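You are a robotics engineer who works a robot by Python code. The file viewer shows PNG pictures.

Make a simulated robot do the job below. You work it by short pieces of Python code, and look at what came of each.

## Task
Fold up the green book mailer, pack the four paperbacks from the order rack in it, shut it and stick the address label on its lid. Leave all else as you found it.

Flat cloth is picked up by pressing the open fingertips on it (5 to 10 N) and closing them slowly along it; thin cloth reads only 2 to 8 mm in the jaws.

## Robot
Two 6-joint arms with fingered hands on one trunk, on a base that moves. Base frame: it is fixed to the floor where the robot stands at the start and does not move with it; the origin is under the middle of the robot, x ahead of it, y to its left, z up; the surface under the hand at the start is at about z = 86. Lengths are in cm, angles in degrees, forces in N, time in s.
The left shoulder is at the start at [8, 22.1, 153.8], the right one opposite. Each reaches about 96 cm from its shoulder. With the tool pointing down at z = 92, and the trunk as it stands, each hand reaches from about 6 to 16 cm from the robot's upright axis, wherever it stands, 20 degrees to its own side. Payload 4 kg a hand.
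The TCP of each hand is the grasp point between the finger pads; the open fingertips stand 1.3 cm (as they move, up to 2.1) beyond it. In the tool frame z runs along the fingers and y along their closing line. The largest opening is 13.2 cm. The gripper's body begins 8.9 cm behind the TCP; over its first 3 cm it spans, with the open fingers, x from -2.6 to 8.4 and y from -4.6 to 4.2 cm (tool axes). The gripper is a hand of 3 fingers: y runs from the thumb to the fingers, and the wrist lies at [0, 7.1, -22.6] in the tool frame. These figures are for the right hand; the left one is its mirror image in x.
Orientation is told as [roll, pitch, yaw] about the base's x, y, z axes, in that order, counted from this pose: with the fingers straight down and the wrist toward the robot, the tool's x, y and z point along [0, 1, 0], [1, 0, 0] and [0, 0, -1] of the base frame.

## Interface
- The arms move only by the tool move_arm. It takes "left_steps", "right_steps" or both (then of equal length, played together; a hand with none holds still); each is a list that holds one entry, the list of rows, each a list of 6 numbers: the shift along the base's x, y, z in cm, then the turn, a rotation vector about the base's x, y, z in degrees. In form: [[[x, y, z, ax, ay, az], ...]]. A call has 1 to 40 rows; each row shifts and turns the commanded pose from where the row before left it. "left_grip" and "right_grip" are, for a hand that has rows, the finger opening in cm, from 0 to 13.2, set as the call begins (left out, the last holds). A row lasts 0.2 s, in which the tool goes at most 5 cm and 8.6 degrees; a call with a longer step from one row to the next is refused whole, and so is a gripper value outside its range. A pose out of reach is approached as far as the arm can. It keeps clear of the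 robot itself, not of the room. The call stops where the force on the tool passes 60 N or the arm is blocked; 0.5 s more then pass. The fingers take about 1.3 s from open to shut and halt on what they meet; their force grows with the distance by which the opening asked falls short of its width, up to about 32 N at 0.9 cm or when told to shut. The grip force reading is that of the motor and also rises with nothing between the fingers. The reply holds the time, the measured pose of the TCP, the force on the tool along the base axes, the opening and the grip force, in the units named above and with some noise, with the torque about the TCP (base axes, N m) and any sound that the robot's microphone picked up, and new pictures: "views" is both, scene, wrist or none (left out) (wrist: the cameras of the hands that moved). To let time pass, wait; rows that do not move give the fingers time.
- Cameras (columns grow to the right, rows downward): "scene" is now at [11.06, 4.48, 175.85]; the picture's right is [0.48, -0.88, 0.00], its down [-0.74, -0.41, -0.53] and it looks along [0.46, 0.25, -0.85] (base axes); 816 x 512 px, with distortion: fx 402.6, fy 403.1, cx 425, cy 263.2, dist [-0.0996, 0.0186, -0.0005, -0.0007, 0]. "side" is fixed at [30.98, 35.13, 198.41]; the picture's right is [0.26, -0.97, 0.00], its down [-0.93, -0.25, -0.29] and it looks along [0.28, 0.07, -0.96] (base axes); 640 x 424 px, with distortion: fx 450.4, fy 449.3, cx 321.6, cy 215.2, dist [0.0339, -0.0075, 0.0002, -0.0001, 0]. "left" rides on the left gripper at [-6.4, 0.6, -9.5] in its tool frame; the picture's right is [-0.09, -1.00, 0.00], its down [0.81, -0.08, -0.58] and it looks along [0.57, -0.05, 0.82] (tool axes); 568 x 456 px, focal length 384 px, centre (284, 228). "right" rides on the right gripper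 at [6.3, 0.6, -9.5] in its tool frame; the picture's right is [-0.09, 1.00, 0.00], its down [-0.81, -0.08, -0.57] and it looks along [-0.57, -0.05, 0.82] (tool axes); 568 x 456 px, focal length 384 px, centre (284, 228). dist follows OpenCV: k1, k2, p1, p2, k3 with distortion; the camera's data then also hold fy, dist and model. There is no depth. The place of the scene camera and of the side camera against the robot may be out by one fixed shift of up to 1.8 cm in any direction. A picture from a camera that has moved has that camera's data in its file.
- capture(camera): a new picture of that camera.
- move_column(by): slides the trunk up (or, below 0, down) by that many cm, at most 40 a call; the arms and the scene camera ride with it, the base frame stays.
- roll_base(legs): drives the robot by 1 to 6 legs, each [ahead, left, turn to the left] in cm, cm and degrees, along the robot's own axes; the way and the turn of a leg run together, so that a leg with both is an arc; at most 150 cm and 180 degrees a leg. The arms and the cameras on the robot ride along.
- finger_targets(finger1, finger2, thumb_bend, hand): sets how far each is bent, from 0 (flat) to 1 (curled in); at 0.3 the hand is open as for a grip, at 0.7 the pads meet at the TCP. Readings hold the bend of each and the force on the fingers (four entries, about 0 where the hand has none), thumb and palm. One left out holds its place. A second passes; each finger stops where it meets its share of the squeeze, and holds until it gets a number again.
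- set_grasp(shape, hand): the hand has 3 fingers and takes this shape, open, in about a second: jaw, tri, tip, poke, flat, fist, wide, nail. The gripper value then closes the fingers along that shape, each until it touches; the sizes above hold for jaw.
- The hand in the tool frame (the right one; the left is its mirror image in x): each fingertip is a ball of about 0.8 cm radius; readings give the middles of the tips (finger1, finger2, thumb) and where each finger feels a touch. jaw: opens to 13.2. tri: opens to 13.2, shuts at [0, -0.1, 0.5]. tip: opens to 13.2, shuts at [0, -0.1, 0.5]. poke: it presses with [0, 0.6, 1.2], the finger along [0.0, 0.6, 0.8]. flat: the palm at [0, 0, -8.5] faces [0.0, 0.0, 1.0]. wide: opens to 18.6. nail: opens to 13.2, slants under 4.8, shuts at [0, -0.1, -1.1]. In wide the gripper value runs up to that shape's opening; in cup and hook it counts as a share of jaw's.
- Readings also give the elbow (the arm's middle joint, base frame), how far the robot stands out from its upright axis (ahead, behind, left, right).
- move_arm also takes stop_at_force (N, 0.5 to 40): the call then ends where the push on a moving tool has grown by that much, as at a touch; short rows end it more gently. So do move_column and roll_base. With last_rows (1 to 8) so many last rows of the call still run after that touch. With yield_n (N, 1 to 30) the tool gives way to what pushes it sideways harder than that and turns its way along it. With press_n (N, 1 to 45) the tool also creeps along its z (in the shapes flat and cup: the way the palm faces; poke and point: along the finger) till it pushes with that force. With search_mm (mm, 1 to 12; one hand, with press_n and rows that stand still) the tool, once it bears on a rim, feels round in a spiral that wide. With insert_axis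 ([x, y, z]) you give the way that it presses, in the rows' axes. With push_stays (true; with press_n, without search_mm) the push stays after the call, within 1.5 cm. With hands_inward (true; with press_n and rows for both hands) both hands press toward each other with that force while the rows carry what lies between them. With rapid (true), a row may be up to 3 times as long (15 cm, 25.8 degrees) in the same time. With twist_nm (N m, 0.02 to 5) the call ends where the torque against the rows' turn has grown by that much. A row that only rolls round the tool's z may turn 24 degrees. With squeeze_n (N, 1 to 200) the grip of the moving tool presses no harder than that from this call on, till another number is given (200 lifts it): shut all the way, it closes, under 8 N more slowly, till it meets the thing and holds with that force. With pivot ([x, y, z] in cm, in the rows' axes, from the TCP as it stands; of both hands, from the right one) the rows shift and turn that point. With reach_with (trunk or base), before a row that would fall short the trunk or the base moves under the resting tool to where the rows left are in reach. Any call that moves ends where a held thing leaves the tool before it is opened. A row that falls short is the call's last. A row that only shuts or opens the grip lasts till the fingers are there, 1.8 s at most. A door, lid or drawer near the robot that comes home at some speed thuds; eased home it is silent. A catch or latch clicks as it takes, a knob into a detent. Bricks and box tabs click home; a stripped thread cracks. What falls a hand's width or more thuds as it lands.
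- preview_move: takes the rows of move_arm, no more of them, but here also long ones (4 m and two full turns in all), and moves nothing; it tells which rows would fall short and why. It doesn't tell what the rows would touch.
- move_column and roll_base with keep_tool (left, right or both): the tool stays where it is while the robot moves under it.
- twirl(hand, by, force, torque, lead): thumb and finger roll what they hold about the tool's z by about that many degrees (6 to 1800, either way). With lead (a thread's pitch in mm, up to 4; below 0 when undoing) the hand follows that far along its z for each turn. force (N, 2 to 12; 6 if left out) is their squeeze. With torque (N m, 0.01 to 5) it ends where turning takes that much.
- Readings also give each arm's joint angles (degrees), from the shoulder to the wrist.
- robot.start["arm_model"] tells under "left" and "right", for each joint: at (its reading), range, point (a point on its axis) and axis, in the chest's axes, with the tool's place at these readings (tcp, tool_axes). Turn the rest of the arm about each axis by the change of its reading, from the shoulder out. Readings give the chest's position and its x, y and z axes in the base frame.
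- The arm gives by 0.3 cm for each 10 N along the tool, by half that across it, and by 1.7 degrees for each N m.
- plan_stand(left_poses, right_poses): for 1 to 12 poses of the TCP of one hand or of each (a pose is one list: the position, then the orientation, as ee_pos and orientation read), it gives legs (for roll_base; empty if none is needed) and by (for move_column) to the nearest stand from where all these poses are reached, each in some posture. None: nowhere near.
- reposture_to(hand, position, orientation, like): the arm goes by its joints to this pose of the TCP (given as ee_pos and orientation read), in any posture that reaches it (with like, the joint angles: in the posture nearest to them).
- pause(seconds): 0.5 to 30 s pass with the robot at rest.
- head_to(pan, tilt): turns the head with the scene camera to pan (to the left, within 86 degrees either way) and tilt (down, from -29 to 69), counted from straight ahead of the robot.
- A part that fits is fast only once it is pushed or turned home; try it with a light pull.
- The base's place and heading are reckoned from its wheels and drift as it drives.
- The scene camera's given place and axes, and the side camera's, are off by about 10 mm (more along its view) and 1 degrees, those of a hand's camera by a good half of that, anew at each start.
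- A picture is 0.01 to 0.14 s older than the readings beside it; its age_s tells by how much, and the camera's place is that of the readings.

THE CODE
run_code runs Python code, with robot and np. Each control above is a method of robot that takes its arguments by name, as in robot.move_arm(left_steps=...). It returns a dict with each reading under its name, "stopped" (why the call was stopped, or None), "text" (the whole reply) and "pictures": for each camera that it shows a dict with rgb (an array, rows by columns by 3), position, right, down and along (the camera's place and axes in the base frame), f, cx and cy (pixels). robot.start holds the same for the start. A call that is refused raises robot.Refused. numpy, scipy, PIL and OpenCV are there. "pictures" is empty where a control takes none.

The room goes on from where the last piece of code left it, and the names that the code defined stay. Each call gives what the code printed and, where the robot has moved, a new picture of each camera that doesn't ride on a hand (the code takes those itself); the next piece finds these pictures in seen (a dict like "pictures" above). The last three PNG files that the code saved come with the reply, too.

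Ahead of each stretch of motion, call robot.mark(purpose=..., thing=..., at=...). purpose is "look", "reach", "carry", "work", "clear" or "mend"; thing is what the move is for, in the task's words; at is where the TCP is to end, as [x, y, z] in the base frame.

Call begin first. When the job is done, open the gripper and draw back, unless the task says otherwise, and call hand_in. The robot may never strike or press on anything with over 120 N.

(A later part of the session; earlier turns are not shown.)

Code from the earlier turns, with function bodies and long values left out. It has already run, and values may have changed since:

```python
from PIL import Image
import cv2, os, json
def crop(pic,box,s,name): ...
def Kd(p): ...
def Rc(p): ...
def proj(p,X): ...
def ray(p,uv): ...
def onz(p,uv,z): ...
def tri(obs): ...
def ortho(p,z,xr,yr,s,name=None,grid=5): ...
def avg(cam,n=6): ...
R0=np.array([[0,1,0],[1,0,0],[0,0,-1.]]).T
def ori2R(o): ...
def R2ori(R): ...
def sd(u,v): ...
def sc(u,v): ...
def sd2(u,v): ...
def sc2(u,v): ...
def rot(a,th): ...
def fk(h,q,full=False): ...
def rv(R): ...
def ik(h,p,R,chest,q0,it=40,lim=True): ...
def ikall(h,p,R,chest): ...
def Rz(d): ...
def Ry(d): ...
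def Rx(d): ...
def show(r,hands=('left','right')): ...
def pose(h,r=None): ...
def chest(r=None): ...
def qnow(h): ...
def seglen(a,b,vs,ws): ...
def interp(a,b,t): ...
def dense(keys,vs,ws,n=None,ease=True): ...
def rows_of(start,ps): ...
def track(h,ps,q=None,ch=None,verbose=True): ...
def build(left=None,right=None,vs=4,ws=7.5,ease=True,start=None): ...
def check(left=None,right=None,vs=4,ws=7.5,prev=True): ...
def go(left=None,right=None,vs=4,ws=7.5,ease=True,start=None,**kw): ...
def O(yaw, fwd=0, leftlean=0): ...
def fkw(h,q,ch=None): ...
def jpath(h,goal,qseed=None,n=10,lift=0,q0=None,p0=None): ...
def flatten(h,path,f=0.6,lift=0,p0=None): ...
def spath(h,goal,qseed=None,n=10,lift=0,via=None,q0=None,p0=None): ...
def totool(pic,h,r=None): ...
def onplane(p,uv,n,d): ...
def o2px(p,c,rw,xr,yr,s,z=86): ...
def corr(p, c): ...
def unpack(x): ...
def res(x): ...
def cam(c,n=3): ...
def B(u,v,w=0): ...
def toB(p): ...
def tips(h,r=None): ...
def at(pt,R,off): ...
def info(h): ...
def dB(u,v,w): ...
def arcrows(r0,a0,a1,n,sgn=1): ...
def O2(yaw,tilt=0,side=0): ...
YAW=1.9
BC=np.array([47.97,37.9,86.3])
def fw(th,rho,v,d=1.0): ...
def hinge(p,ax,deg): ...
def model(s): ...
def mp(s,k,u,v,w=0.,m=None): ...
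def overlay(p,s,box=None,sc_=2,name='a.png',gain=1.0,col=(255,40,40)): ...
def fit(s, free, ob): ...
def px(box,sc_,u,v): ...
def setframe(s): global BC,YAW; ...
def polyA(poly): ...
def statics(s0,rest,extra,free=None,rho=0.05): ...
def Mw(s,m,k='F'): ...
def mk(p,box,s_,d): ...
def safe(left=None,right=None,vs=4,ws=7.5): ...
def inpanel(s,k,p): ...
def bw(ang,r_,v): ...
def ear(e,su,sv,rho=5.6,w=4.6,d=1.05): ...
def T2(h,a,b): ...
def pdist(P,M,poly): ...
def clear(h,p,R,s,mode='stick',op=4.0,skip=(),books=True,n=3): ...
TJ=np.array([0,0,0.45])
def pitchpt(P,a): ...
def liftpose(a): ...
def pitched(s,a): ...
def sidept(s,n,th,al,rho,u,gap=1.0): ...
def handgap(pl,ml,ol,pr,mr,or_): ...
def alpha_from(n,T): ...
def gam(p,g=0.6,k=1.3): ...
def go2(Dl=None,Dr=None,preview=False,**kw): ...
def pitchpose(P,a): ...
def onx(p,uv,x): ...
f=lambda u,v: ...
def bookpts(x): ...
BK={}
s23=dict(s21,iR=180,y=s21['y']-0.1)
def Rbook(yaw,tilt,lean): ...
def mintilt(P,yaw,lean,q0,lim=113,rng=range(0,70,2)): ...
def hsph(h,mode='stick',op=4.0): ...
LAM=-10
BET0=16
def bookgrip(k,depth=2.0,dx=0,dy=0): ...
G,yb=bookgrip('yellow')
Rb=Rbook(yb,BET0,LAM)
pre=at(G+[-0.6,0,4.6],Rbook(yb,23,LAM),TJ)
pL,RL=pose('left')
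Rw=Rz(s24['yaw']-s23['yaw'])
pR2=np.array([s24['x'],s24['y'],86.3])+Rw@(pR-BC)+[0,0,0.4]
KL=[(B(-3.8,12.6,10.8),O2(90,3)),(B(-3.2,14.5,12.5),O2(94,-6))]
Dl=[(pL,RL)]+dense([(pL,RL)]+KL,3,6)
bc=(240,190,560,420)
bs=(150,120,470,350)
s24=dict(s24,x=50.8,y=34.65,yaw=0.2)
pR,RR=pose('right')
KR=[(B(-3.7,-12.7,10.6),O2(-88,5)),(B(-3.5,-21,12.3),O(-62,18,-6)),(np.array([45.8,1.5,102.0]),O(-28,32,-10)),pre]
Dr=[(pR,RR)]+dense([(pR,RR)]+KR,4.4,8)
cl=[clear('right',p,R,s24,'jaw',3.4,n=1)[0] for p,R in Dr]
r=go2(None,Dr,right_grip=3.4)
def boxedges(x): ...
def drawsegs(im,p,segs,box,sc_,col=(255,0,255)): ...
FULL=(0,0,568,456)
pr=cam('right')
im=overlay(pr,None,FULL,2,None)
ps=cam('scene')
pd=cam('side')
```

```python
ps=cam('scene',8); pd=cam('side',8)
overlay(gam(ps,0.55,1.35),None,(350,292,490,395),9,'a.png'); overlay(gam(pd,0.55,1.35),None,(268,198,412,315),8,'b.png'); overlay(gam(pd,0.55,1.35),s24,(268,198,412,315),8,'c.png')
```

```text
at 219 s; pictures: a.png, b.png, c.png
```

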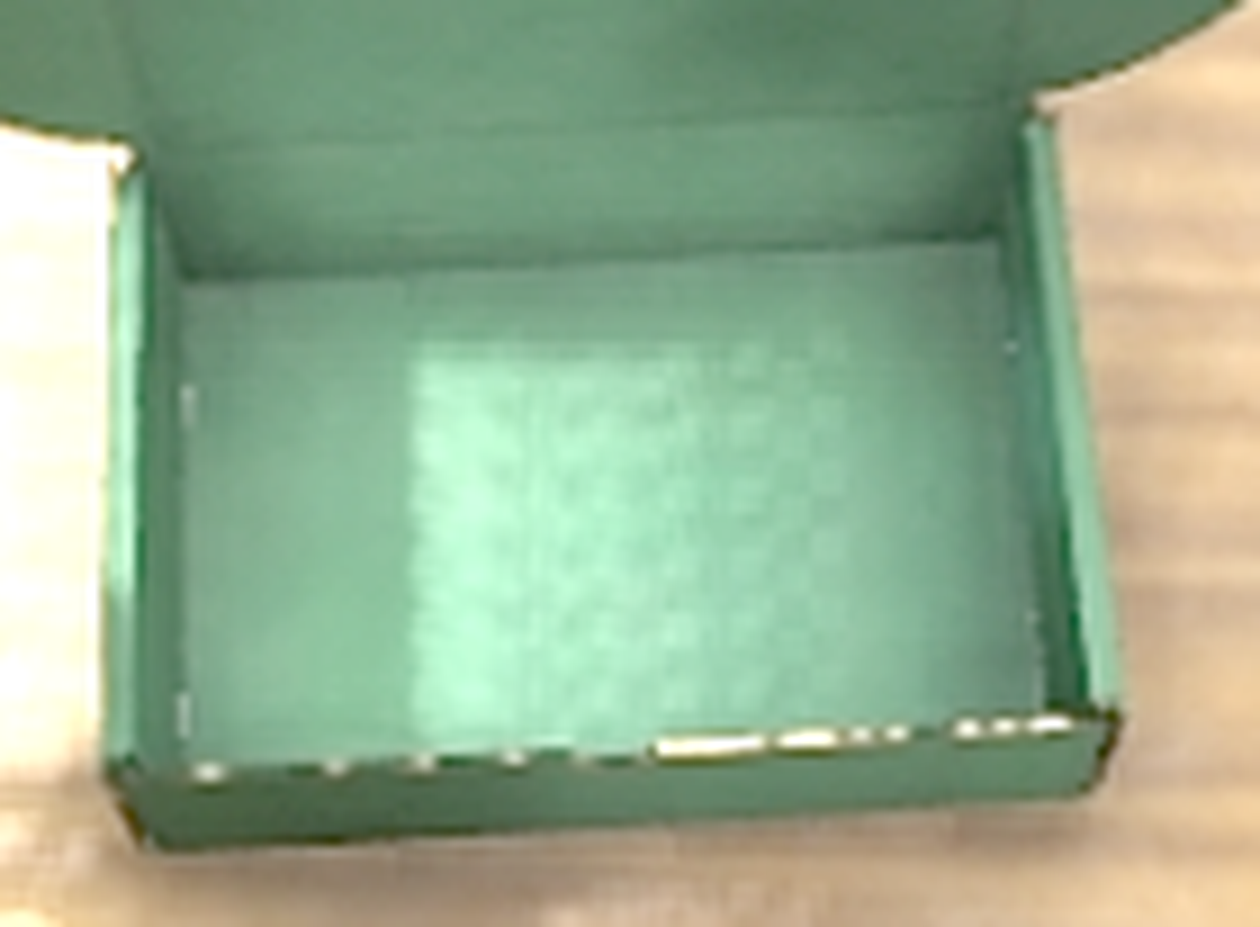

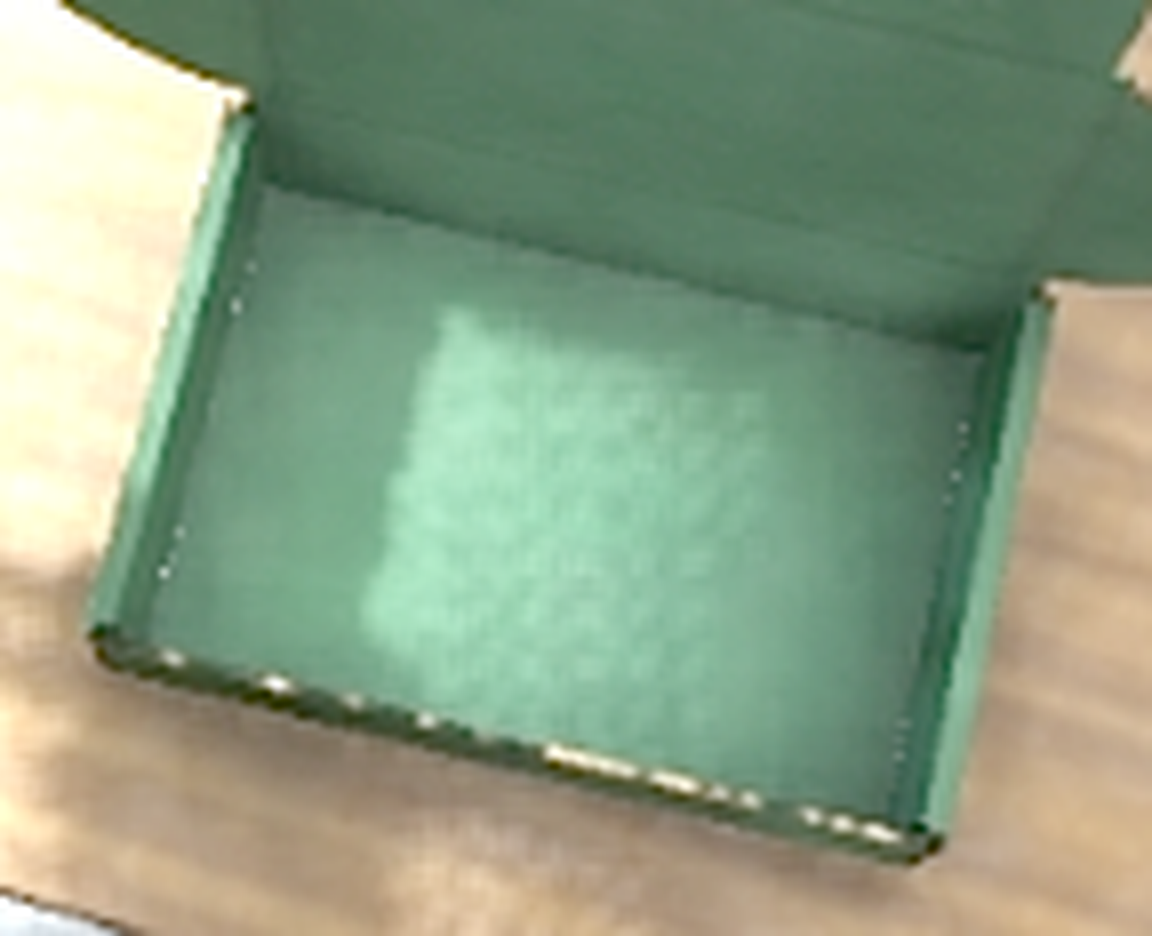

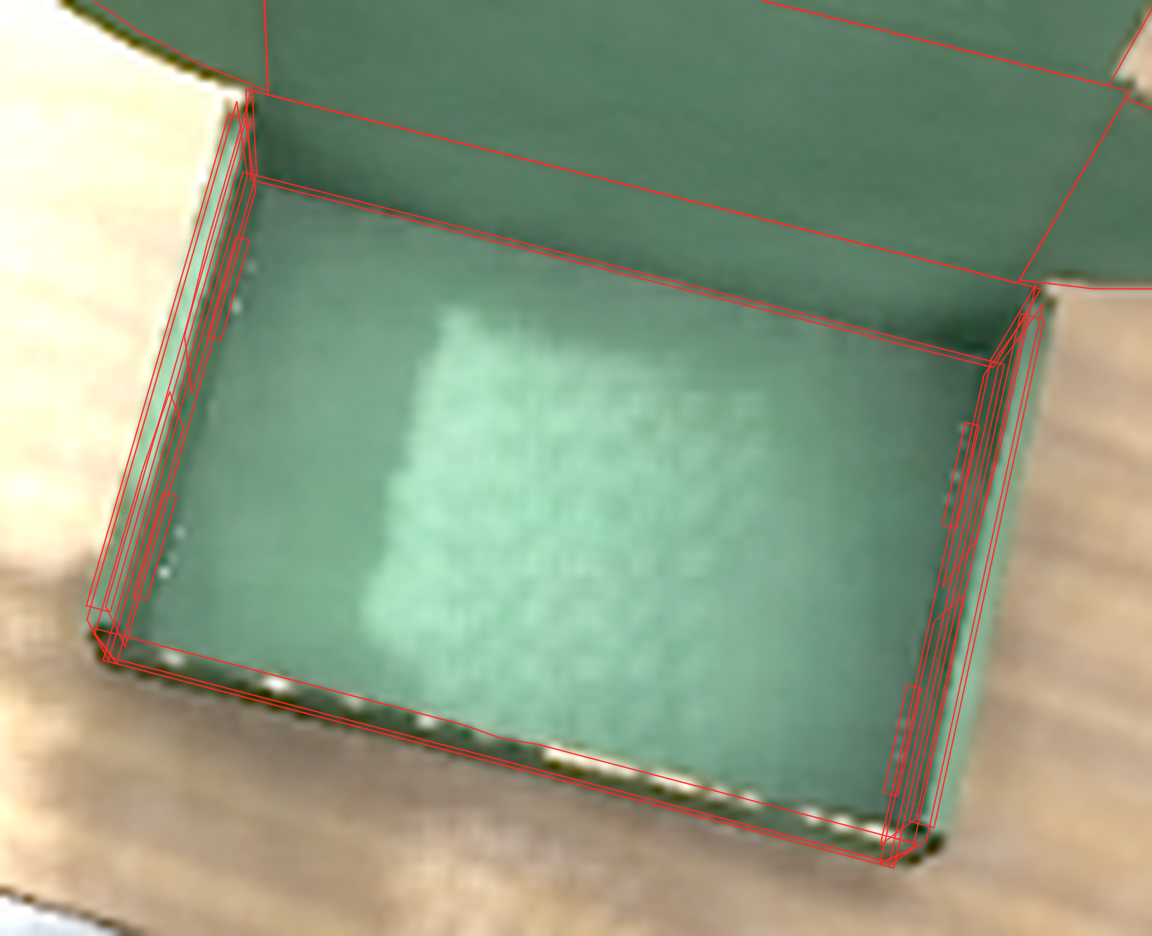

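```python
s24=dict(s24,y=34.45,yaw=0.6); setframe(s24)
G=np.array([45.08,-14.25,95.7]); yb=-2.5; Rb=Rbook(yb,BET0,LAM)
KR=[at(G,Rb,TJ)]
safe(right=KR,vs=2,ws=4)
r=go(right=KR,vs=2,ws=4)
assert r['stopped'] is None and np.linalg.norm(pose('right')[0]-KR[0][0])<0.5
r=robot.move_arm(right_steps=[[[0]*6]],right_grip=0,squeeze_n=15); show(r,('right',)); print(r['right_fingertips'],r['right_touch'])
GRIP=pose('right')
KR=[at(G+[0,0,2.2],Rbook(yb,17.5,LAM),TJ),at(G+[-0.7,0,5.0],Rbook(yb,24,LAM),TJ)]
safe(right=KR,vs=1.6,ws=4)
robot.mark(purpose='carry',thing='yellow paperback',at=B(2.5,0,7.5).round(1).tolist())
r=go(right=KR,vs=1.6,ws=4); print(r['right_fingertips'],r['right_touch'])
def heldbook(P,rel=BET0,depth=1.9,L=17.1,H=10.5,t=1.0,dl=0,lam=LAM):
    # rel: angle of the tool against the book's plane
    p,R=P; Rk=R@(Ry(-rel)@Rx(lam)@R0).T; c=p+R@TJ
    V=np.array([[a*t/2,b*L/2+dl,depth-cc*H] for a in (1,-1) for b in (1,-1) for cc in (0,1)])@Rk.T+c
    return V,[(V[i],V[j]) for i in range(8) for j in range(i) if bin(i^j).count('1')==1]
pr=cam('right'); ps=cam('scene'); pd=cam('side'); V,E=heldbook(pose('right'))
Image.fromarray(drawsegs(overlay(gam(pr),None,FULL,2,None),pr,E,FULL,2)).save('c.png')
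bx=(540,260,720,400); Image.fromarray(drawsegs(overlay(gam(ps),None,bx,6,None),ps,E,bx,6)).save('a.png')
```

```text
right n 4 maxerr 0.02 bad [] min [  35.   -4.   95.  -22. -109.  -38.] max [  38.   -0.  104.  -18. -109.  -35.] end [  35.   -0.   95.  -22. -109.  -35.] step 4.0
t 220.4 stopped: None | base [8.76, 35.29, -1.8] chest [8.99, 35.38, 158.12]
  right [45.11, -14.2, 96.22] [-9.9, -16.1, -2.6] F [0.3, 0.6, -0.5] T [-0.03, 0.01, 0.01] w 3.39 gf 0.1 ff [0.0, 0.0, 0.1, 0.0, 0.1, 0.0] q [35.6, -0.5, 0.0, 95.0, -21.3, -109.0, -34.9]
  > right joints allow a turn about the tool's z of: [30.0, -130.0]
t 222.1 stopped: None | base [8.76, 35.29, -1.8] chest [8.98, 35.36, 158.12]
  right [45.17, -14.12, 96.2] [-9.9, -16.0, -2.5] F [-0.9, -0.3, 0.0] T [0.0, 0.03, 0.02] w 0.62 gf 15.4 ff [5.8, 6.9, 0.0, 0.0, 13.3, 0.0] q [35.5, -0.5, 0.0, 94.9, -21.3, -109.0, -34.9]
  > right joints allow a turn about the tool's z of: [30.0, -130.0]
[[1.22, 1.0, 0.65], [-1.21, 1.19, 0.58], [0.0, -1.18, 0.34]] [[1.1, 0.45, 0.3], [-1.21, 0.52, 0.36], [-0.02, -0.56, 0.45]]
right n 5 maxerr 0.01 bad [] min [  35.   -5.   96.  -21. -111.  -38.] max [  39.   -0.  108.  -17. -110.  -35.] end [  39.   -5.  108.  -17. -110.  -38.] step 4.0
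t 223.6 stopped: None | base [8.76, 35.29, -1.8] chest [8.95, 35.39, 158.12]
  right [44.31, -14.25, 101.07] [-9.9, -23.7, -2.5] F [-0.6, 1.3, -2.1] T [0.03, 0.01, 0.0] w 0.64 gf 15.2 ff [6.4, 7.1, 0.0, 0.0, 13.7, 0.0] q [39.4, -4.9, 0.0, 107.6, -17.5, -110.0, -38.8]
  > right joints allow a turn about the tool's z of: [10.0, -120.0]
[[1.22, 1.0, 0.65], [-1.24, 1.14, 0.48], [-0.02, -1.14, 0.42]] [[1.15, 0.48, 0.43], [-1.2, 0.54, 0.32], [-0.02, -0.47, 0.52]]
at 224 s; pictures: scene, side, c.png, a.png
```

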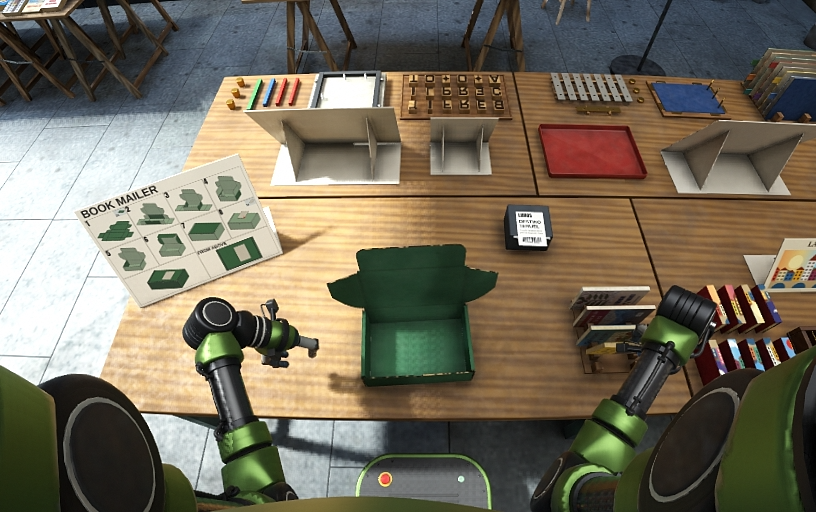

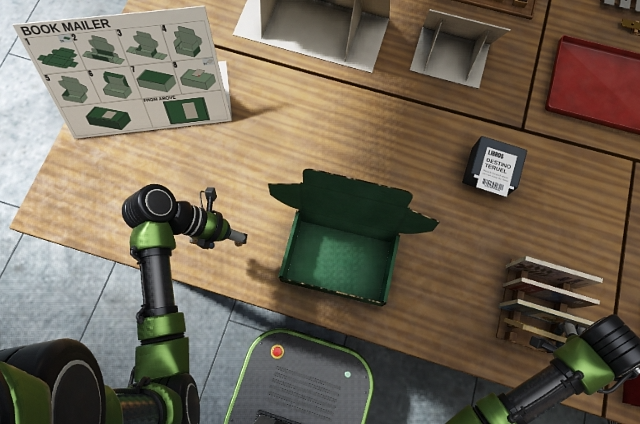

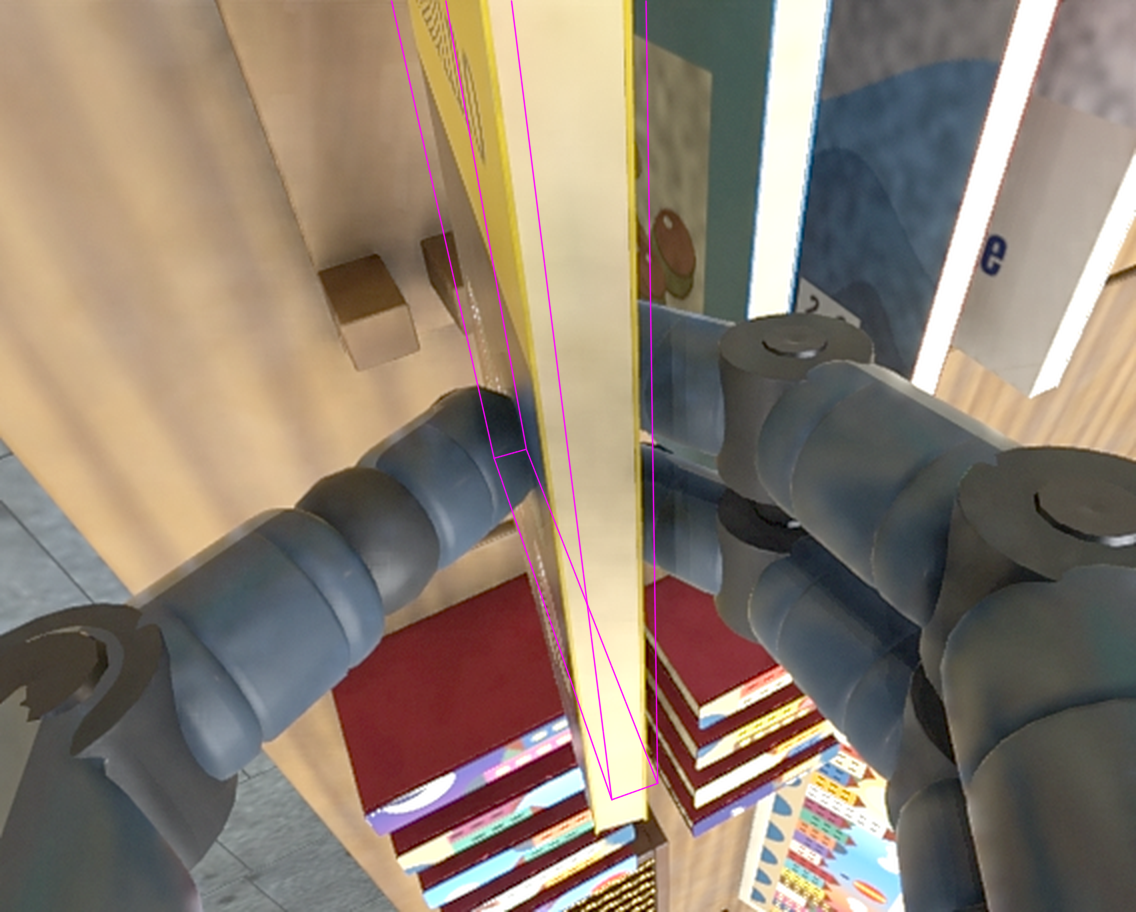

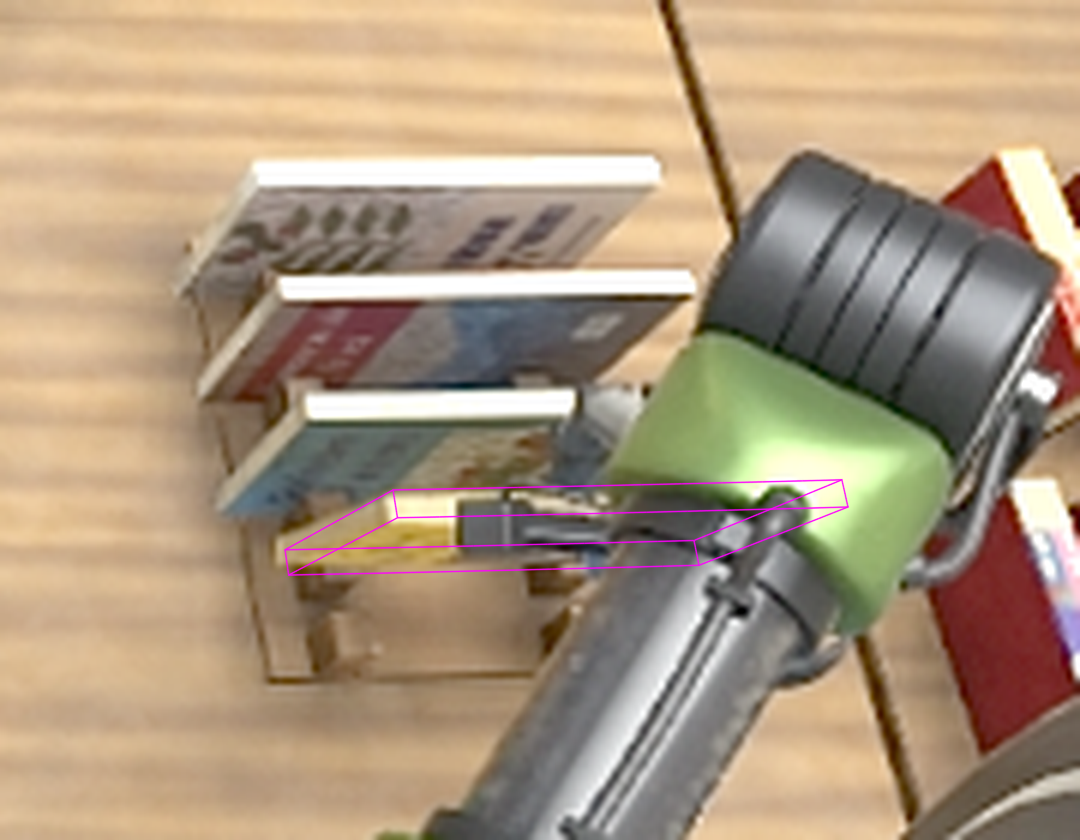

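```python
REL=12.5; DEP=2.1; HB=10.5
def land(Eu,Ew,beta,rel=None,dep=None,v=0):
    rel=REL if rel is None else rel; dep=DEP if dep is None else dep
    g=np.radians(90-(beta-rel)); c=np.array([Eu,Ew])+(HB-dep)*np.array([-np.cos(g),np.sin(g)])+0.5*np.array([np.sin(g),np.cos(g)])
    return at(B(c[0],v,c[1]),Rbook(YAW,beta,LAM),TJ)
def bookclear(P,s,others,rel=None):
    V,E=heldbook(P,REL if rel is None else rel,DEP); X=np.vstack([np.linspace(a,b,12) for a,b in E]); out={}
    for k,(M,poly) in model(s).items():
        if k[0] in 'se': continue
        out[k]=pdist(X,M,poly).min()
    for k in others:
        cx,cy,zt,yaw=BK[k][:4]; q=(X-[cx,cy,zt-5.2])@Rz(yaw); out[k]=np.linalg.norm(np.maximum(0,np.abs(q)-[0.5,8.55,5.3]),axis=1).min()
    k=min(out,key=out.get); return k,round(float(out[k]),1)
KR=[(np.array([43.8,-5,102.6]),Rbook(-2.5,32,LAM)),(np.array([46.3,8,103.8]),Rbook(-1,42,LAM)),land(6.0,9.9,46,v=-5),land(6.5,7.0,47,v=-0.5),land(6.8,1.5,48)]
D=dense([pose('right')]+KR,4,7)
print([bookclear(P,s24,('teal',)) for P in D]); print([clear('right',*P,s24,'jaw',1,books=False,n=1)[0] for P in D])
safe(right=KR,vs=4,ws=7)
r=go(right=KR,vs=4,ws=7); print(r['right_fingertips'],r['right_touch'])
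pr=cam('right'); ps=cam('scene'); pd=cam('side'); V,E=heldbook(pose('right'),REL,DEP)
Image.fromarray(drawsegs(overlay(gam(pr),s24,FULL,2,None),pr,E,FULL,2)).save('c.png')
bx=(340,270,510,400); Image.fromarray(drawsegs(overlay(gam(ps),s24,bx,7,None),ps,E,bx,7)).save('a.png')
bx=(260,190,430,320); Image.fromarray(drawsegs(overlay(gam(pd),s24,bx,7,None),pd,E,bx,7)).save('b.png')
```

```text
[('teal', 2.8), ('teal', 2.7), ('teal', 2.6), ('teal', 1.6), ('teal', 0.6), ('teal', 3.0), ('oR', 4.1), ('bR', 1.5), ('bR', 1.5), ('bR', 1.6), ('bR', 1.7), ('bR', 1.7), ('bR', 0.8), ('B', 1.2), ('B', 0.8), ('B', 0.5)]
[('table:thumb', 13.6), ('table:thumb', 14.1), ('table:thumb', 14.7), ('table:thumb', 15.0), ('table:thumb', 15.3), ('wR:fing', 14.4), ('wR:fing', 12.1), ('wR:fing', 10.3), ('bR:thumb', 8.5), ('bR:thumb', 7.2), ('lid:fing', 7.1), ('lid:fing', 6.1), ('lid:fing', 5.4), ('lid:fing', 5.0), ('F:thumb', 3.5), ('F:thumb', 2.5)]
right n 16 maxerr 0.00 bad [] min [ -48.  -26.   91.  -16. -110.  -36.] max [ 37.  -3. 126.  -8. -88.  52.] end [-48.  -3.  91. -11. -88.  52.] step 10.0
t 228.1 stopped: None | base [8.76, 35.29, -1.8] chest [9.02, 35.41, 158.18]
  right [52.74, 34.58, 95.13] [-10.0, -48.1, 0.3] F [-1.0, -0.4, -1.8] T [-0.02, 0.03, 0.0] w 0.62 gf 14.6 ff [6.9, 7.0, 0.1, 0.0, 14.5, 0.0] q [-47.9, -3.4, 0.0, 91.2, -10.8, -87.9, 52.8]
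  > right joints allow a turn about the tool's z of: [90.0, -240.0]
[[1.22, 1.0, 0.65], [-1.24, 1.14, 0.48], [-0.02, -1.14, 0.42]] [[1.14, 0.51, 0.36], [-1.21, 0.49, 0.44], [-0.05, -0.44, 0.5]]
at 228 s; pictures: scene, side, c.png, a.png, b.png
```

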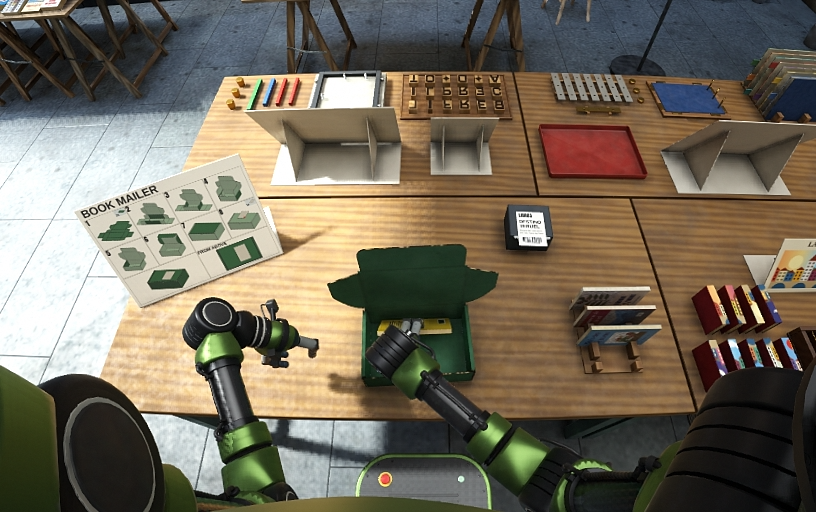

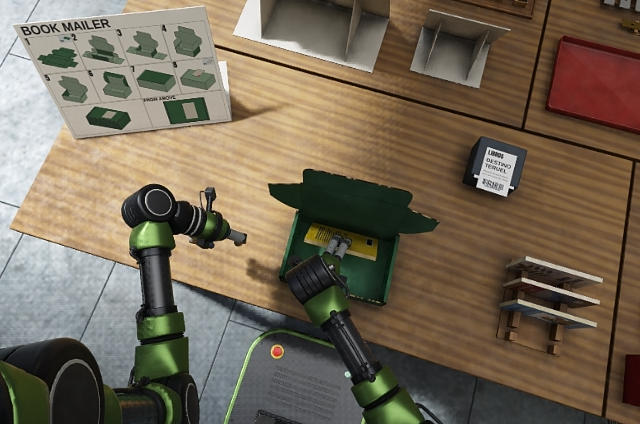

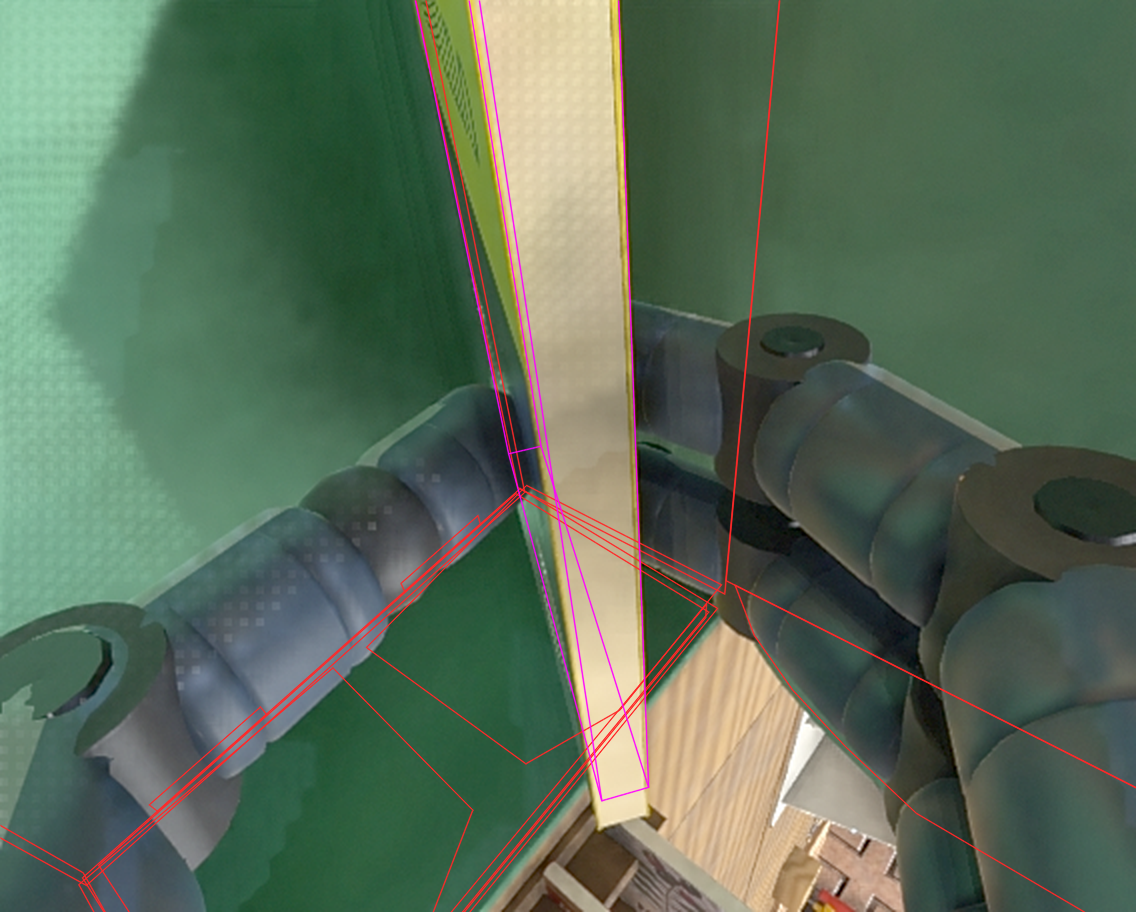

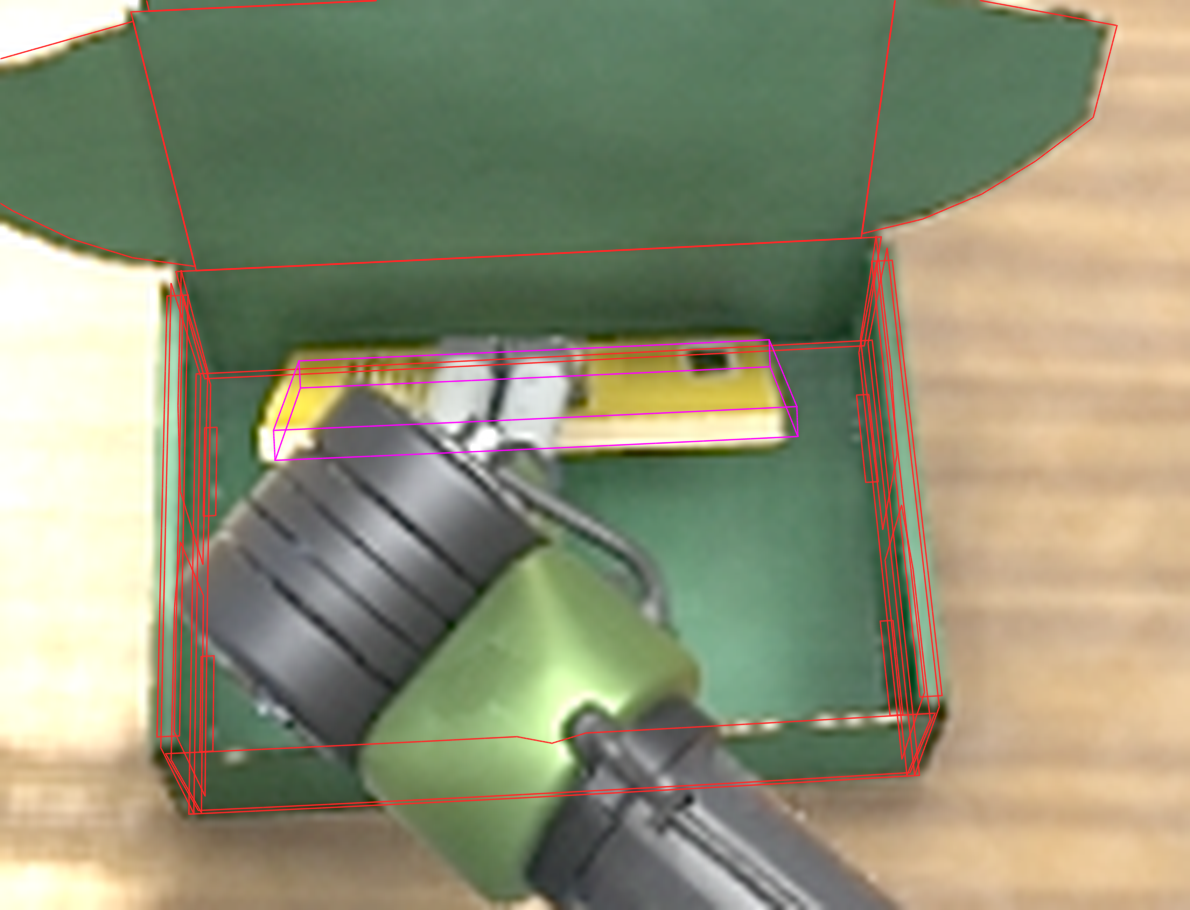

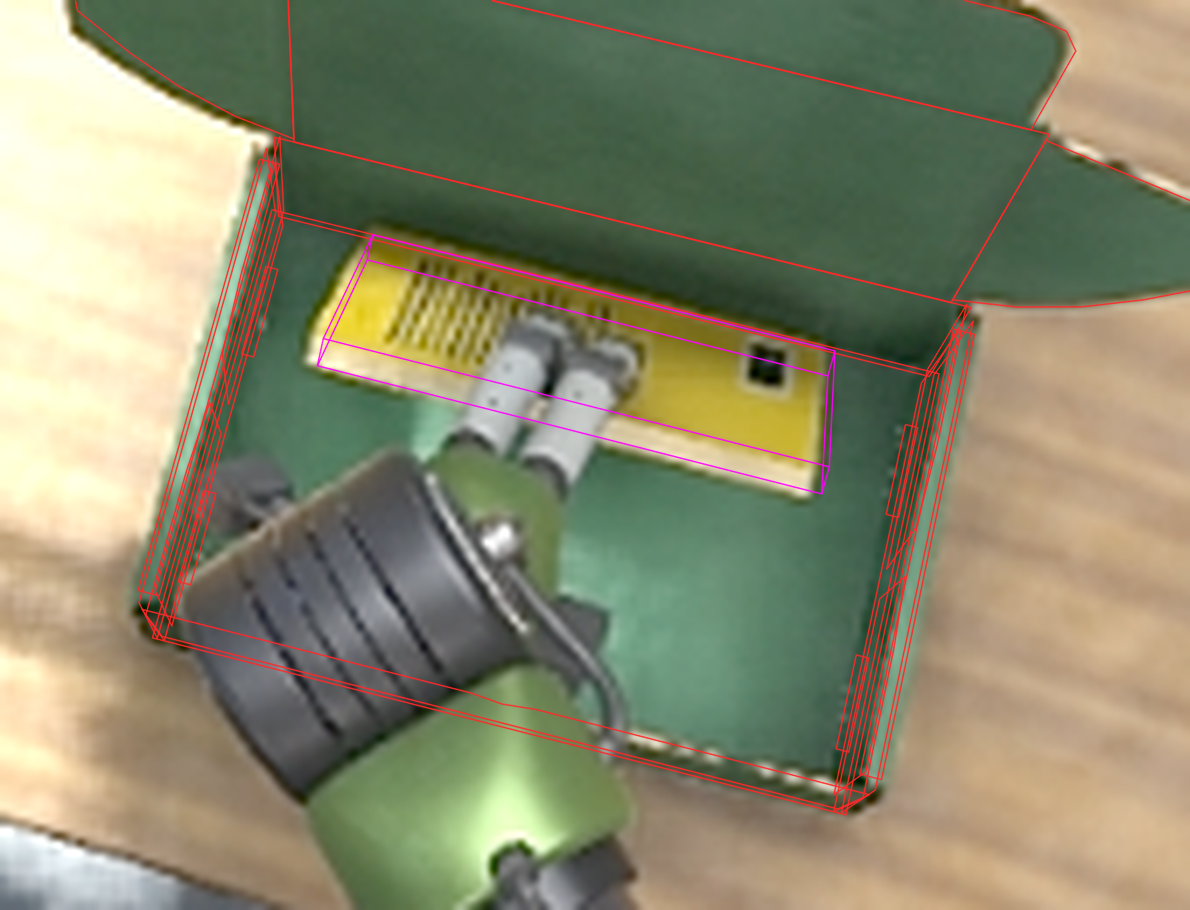

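```python
HB=10.6
def layrows(Eu,Ew,op=7.0,v=-0.2):
    TT=np.array([0,-(op/2+0.85),0.43]); K=[]
    for g,rho,beta in ((33,9.2,38),(28.5,10.3,28),(26,11.0,21),(29,12.0,18)):
        t=np.radians(g); c=np.array([Eu,Ew])+rho*np.array([-np.cos(t),np.sin(t)])+0.8*np.array([-np.sin(t),-np.cos(t)])
        K.append(at(B(c[0],v,c[1]),Rbook(YAW,beta,LAM),TT))
    return K,TT
Eu=6.8
L0=land(Eu,0.25,48,v=-0.2); K,TT=layrows(Eu,0)
print(clear('right',*L0,s24,'jaw',7,books=False))
for P in dense([L0]+K,1.2,4.5): print(toB(P[0]+P[1]@TT).round(1),clear('right',*P,s24,'jaw',7,books=False))
check(right=[L0]+K,vs=1.2,ws=4.5)
```

```text
[('F:thumb', 1.2), ('lid:fing', 2.6), ('B:fing', 3.3)]
[-0.8 -0.2  4.3] [('F:thumb', 1.2), ('lid:fing', 2.5), ('B:fing', 3.1)]
[-1.1 -0.2  4.3] [('F:thumb', 1.4), ('lid:fing', 2.3), ('B:fing', 2.7)]
[-1.5 -0.2  4.3] [('F:thumb', 1.4), ('lid:fing', 2.2), ('B:fing', 2.4)]
[-2.  -0.2  4.3] [('F:thumb', 1.1), ('lid:fing', 2.4), ('B:fing', 2.4)]
[-2.6 -0.2  4.2] [('F:thumb', 0.9), ('B:fing', 2.6), ('lid:fing', 2.6)]
[-3.1 -0.2  4.1] [('F:thumb', 0.8), ('lid:fing', 2.6), ('B:fing', 2.8)]
[-3.7 -0.2  4.5] [('F:thumb', 0.9), ('lid:fing', 2.8), ('B:fing', 3.1)]
[-4.1 -0.2  5.1] [('F:thumb', 1.0), ('lid:fing', 3.0), ('B:fing', 3.4)]
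right n 9 maxerr 0.01 bad [] min [ -48.   -3.   79.  -11. -110.   42.] max [-38.   8.  89.   7. -87.  53.] end [ -38.    8.   80.    7. -110.   42.] step 4.0
every row is in reach
right fingertips at the last pose, as now bent (base frame): [[51.8, 35.5, 93.0], [51.8, 33.1, 93.4], [49.7, 34.3, 92.7]]
at 228 s; pictures: scene, side
```

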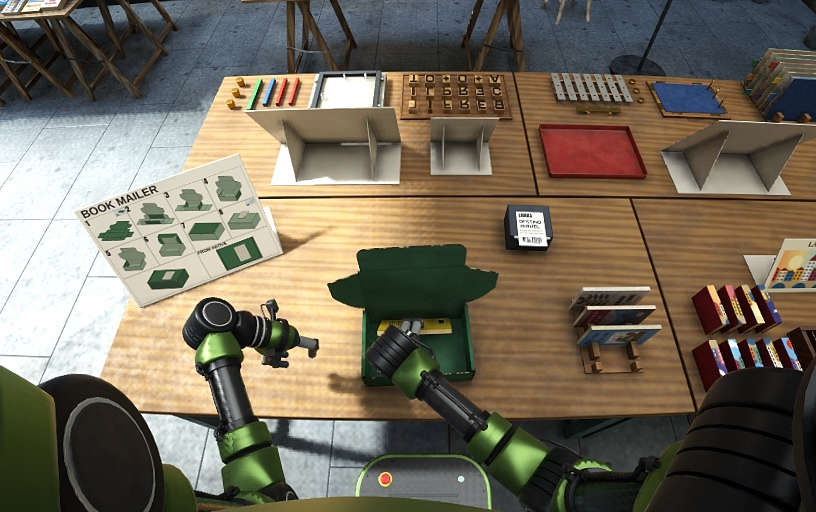

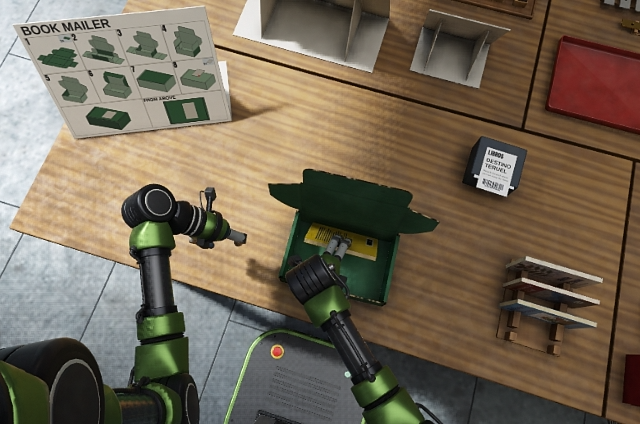

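```python
r=go(right=[L0],vs=0.7,ws=4); print(r['right_fingertips'])
assert r['stopped'] is None
robot.mark(purpose='clear',thing='yellow paperback, laid flat in the mailer',at=K[-1][0].round(1).tolist())
P0=pose('right'); Dr=[P0]+dense([P0]+K,1.2,4.5)
r=go2(None,Dr,right_grip=7.0); info('right')
pr=cam('right'); ps=cam('scene'); pd=cam('side')
overlay(gam(pr),s24,FULL,2,'c.png'); overlay(gam(ps),s24,(340,270,510,400),7,'a.png'); overlay(gam(pd),s24,(260,190,430,320),7,'b.png')
```

```text
t 228.8 stopped: None | base [8.76, 35.29, -1.8] chest [9.02, 35.4, 158.18]
  right [52.71, 34.4, 94.26] [-10.2, -48.4, 0.8] F [0.7, 0.5, -0.8] T [0.0, 0.01, 0.0] w 0.62 gf 15.2 ff [6.9, 6.9, 0.0, 0.0, 14.5, 0.0] q [-47.8, -3.6, 0.0, 89.6, -11.2, -85.9, 52.6]
  > right joints allow a turn about the tool's z of: [90.0, -240.0]
[[1.22, 1.0, 0.65], [-1.24, 1.14, 0.48], [-0.02, -1.14, 0.42]]
t 232.1 stopped: None | base [8.76, 35.29, -1.8] chest [9.05, 35.42, 158.18]
  right [50.77, 34.32, 93.2] [-9.8, -18.1, 0.7] F [0.7, 0.2, 0.5] T [0.0, -0.01, 0.05] w 6.86 gf 0.0 ff [0.0, 0.0, 0.0, 0.0, 0.0, 0.0] q [-38.3, 7.6, 0.0, 80.4, 6.7, -110.5, 41.2]
  > right joints allow a turn about the tool's z of: [130.0, -10.0]
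  tips(B) [[4.14, 0.94, 7.48], [4.1, -1.39, 7.92], [-4.11, -0.16, 5.13]] touch None
at 232 s; pictures: scene, side, c.png, a.png, b.png
```

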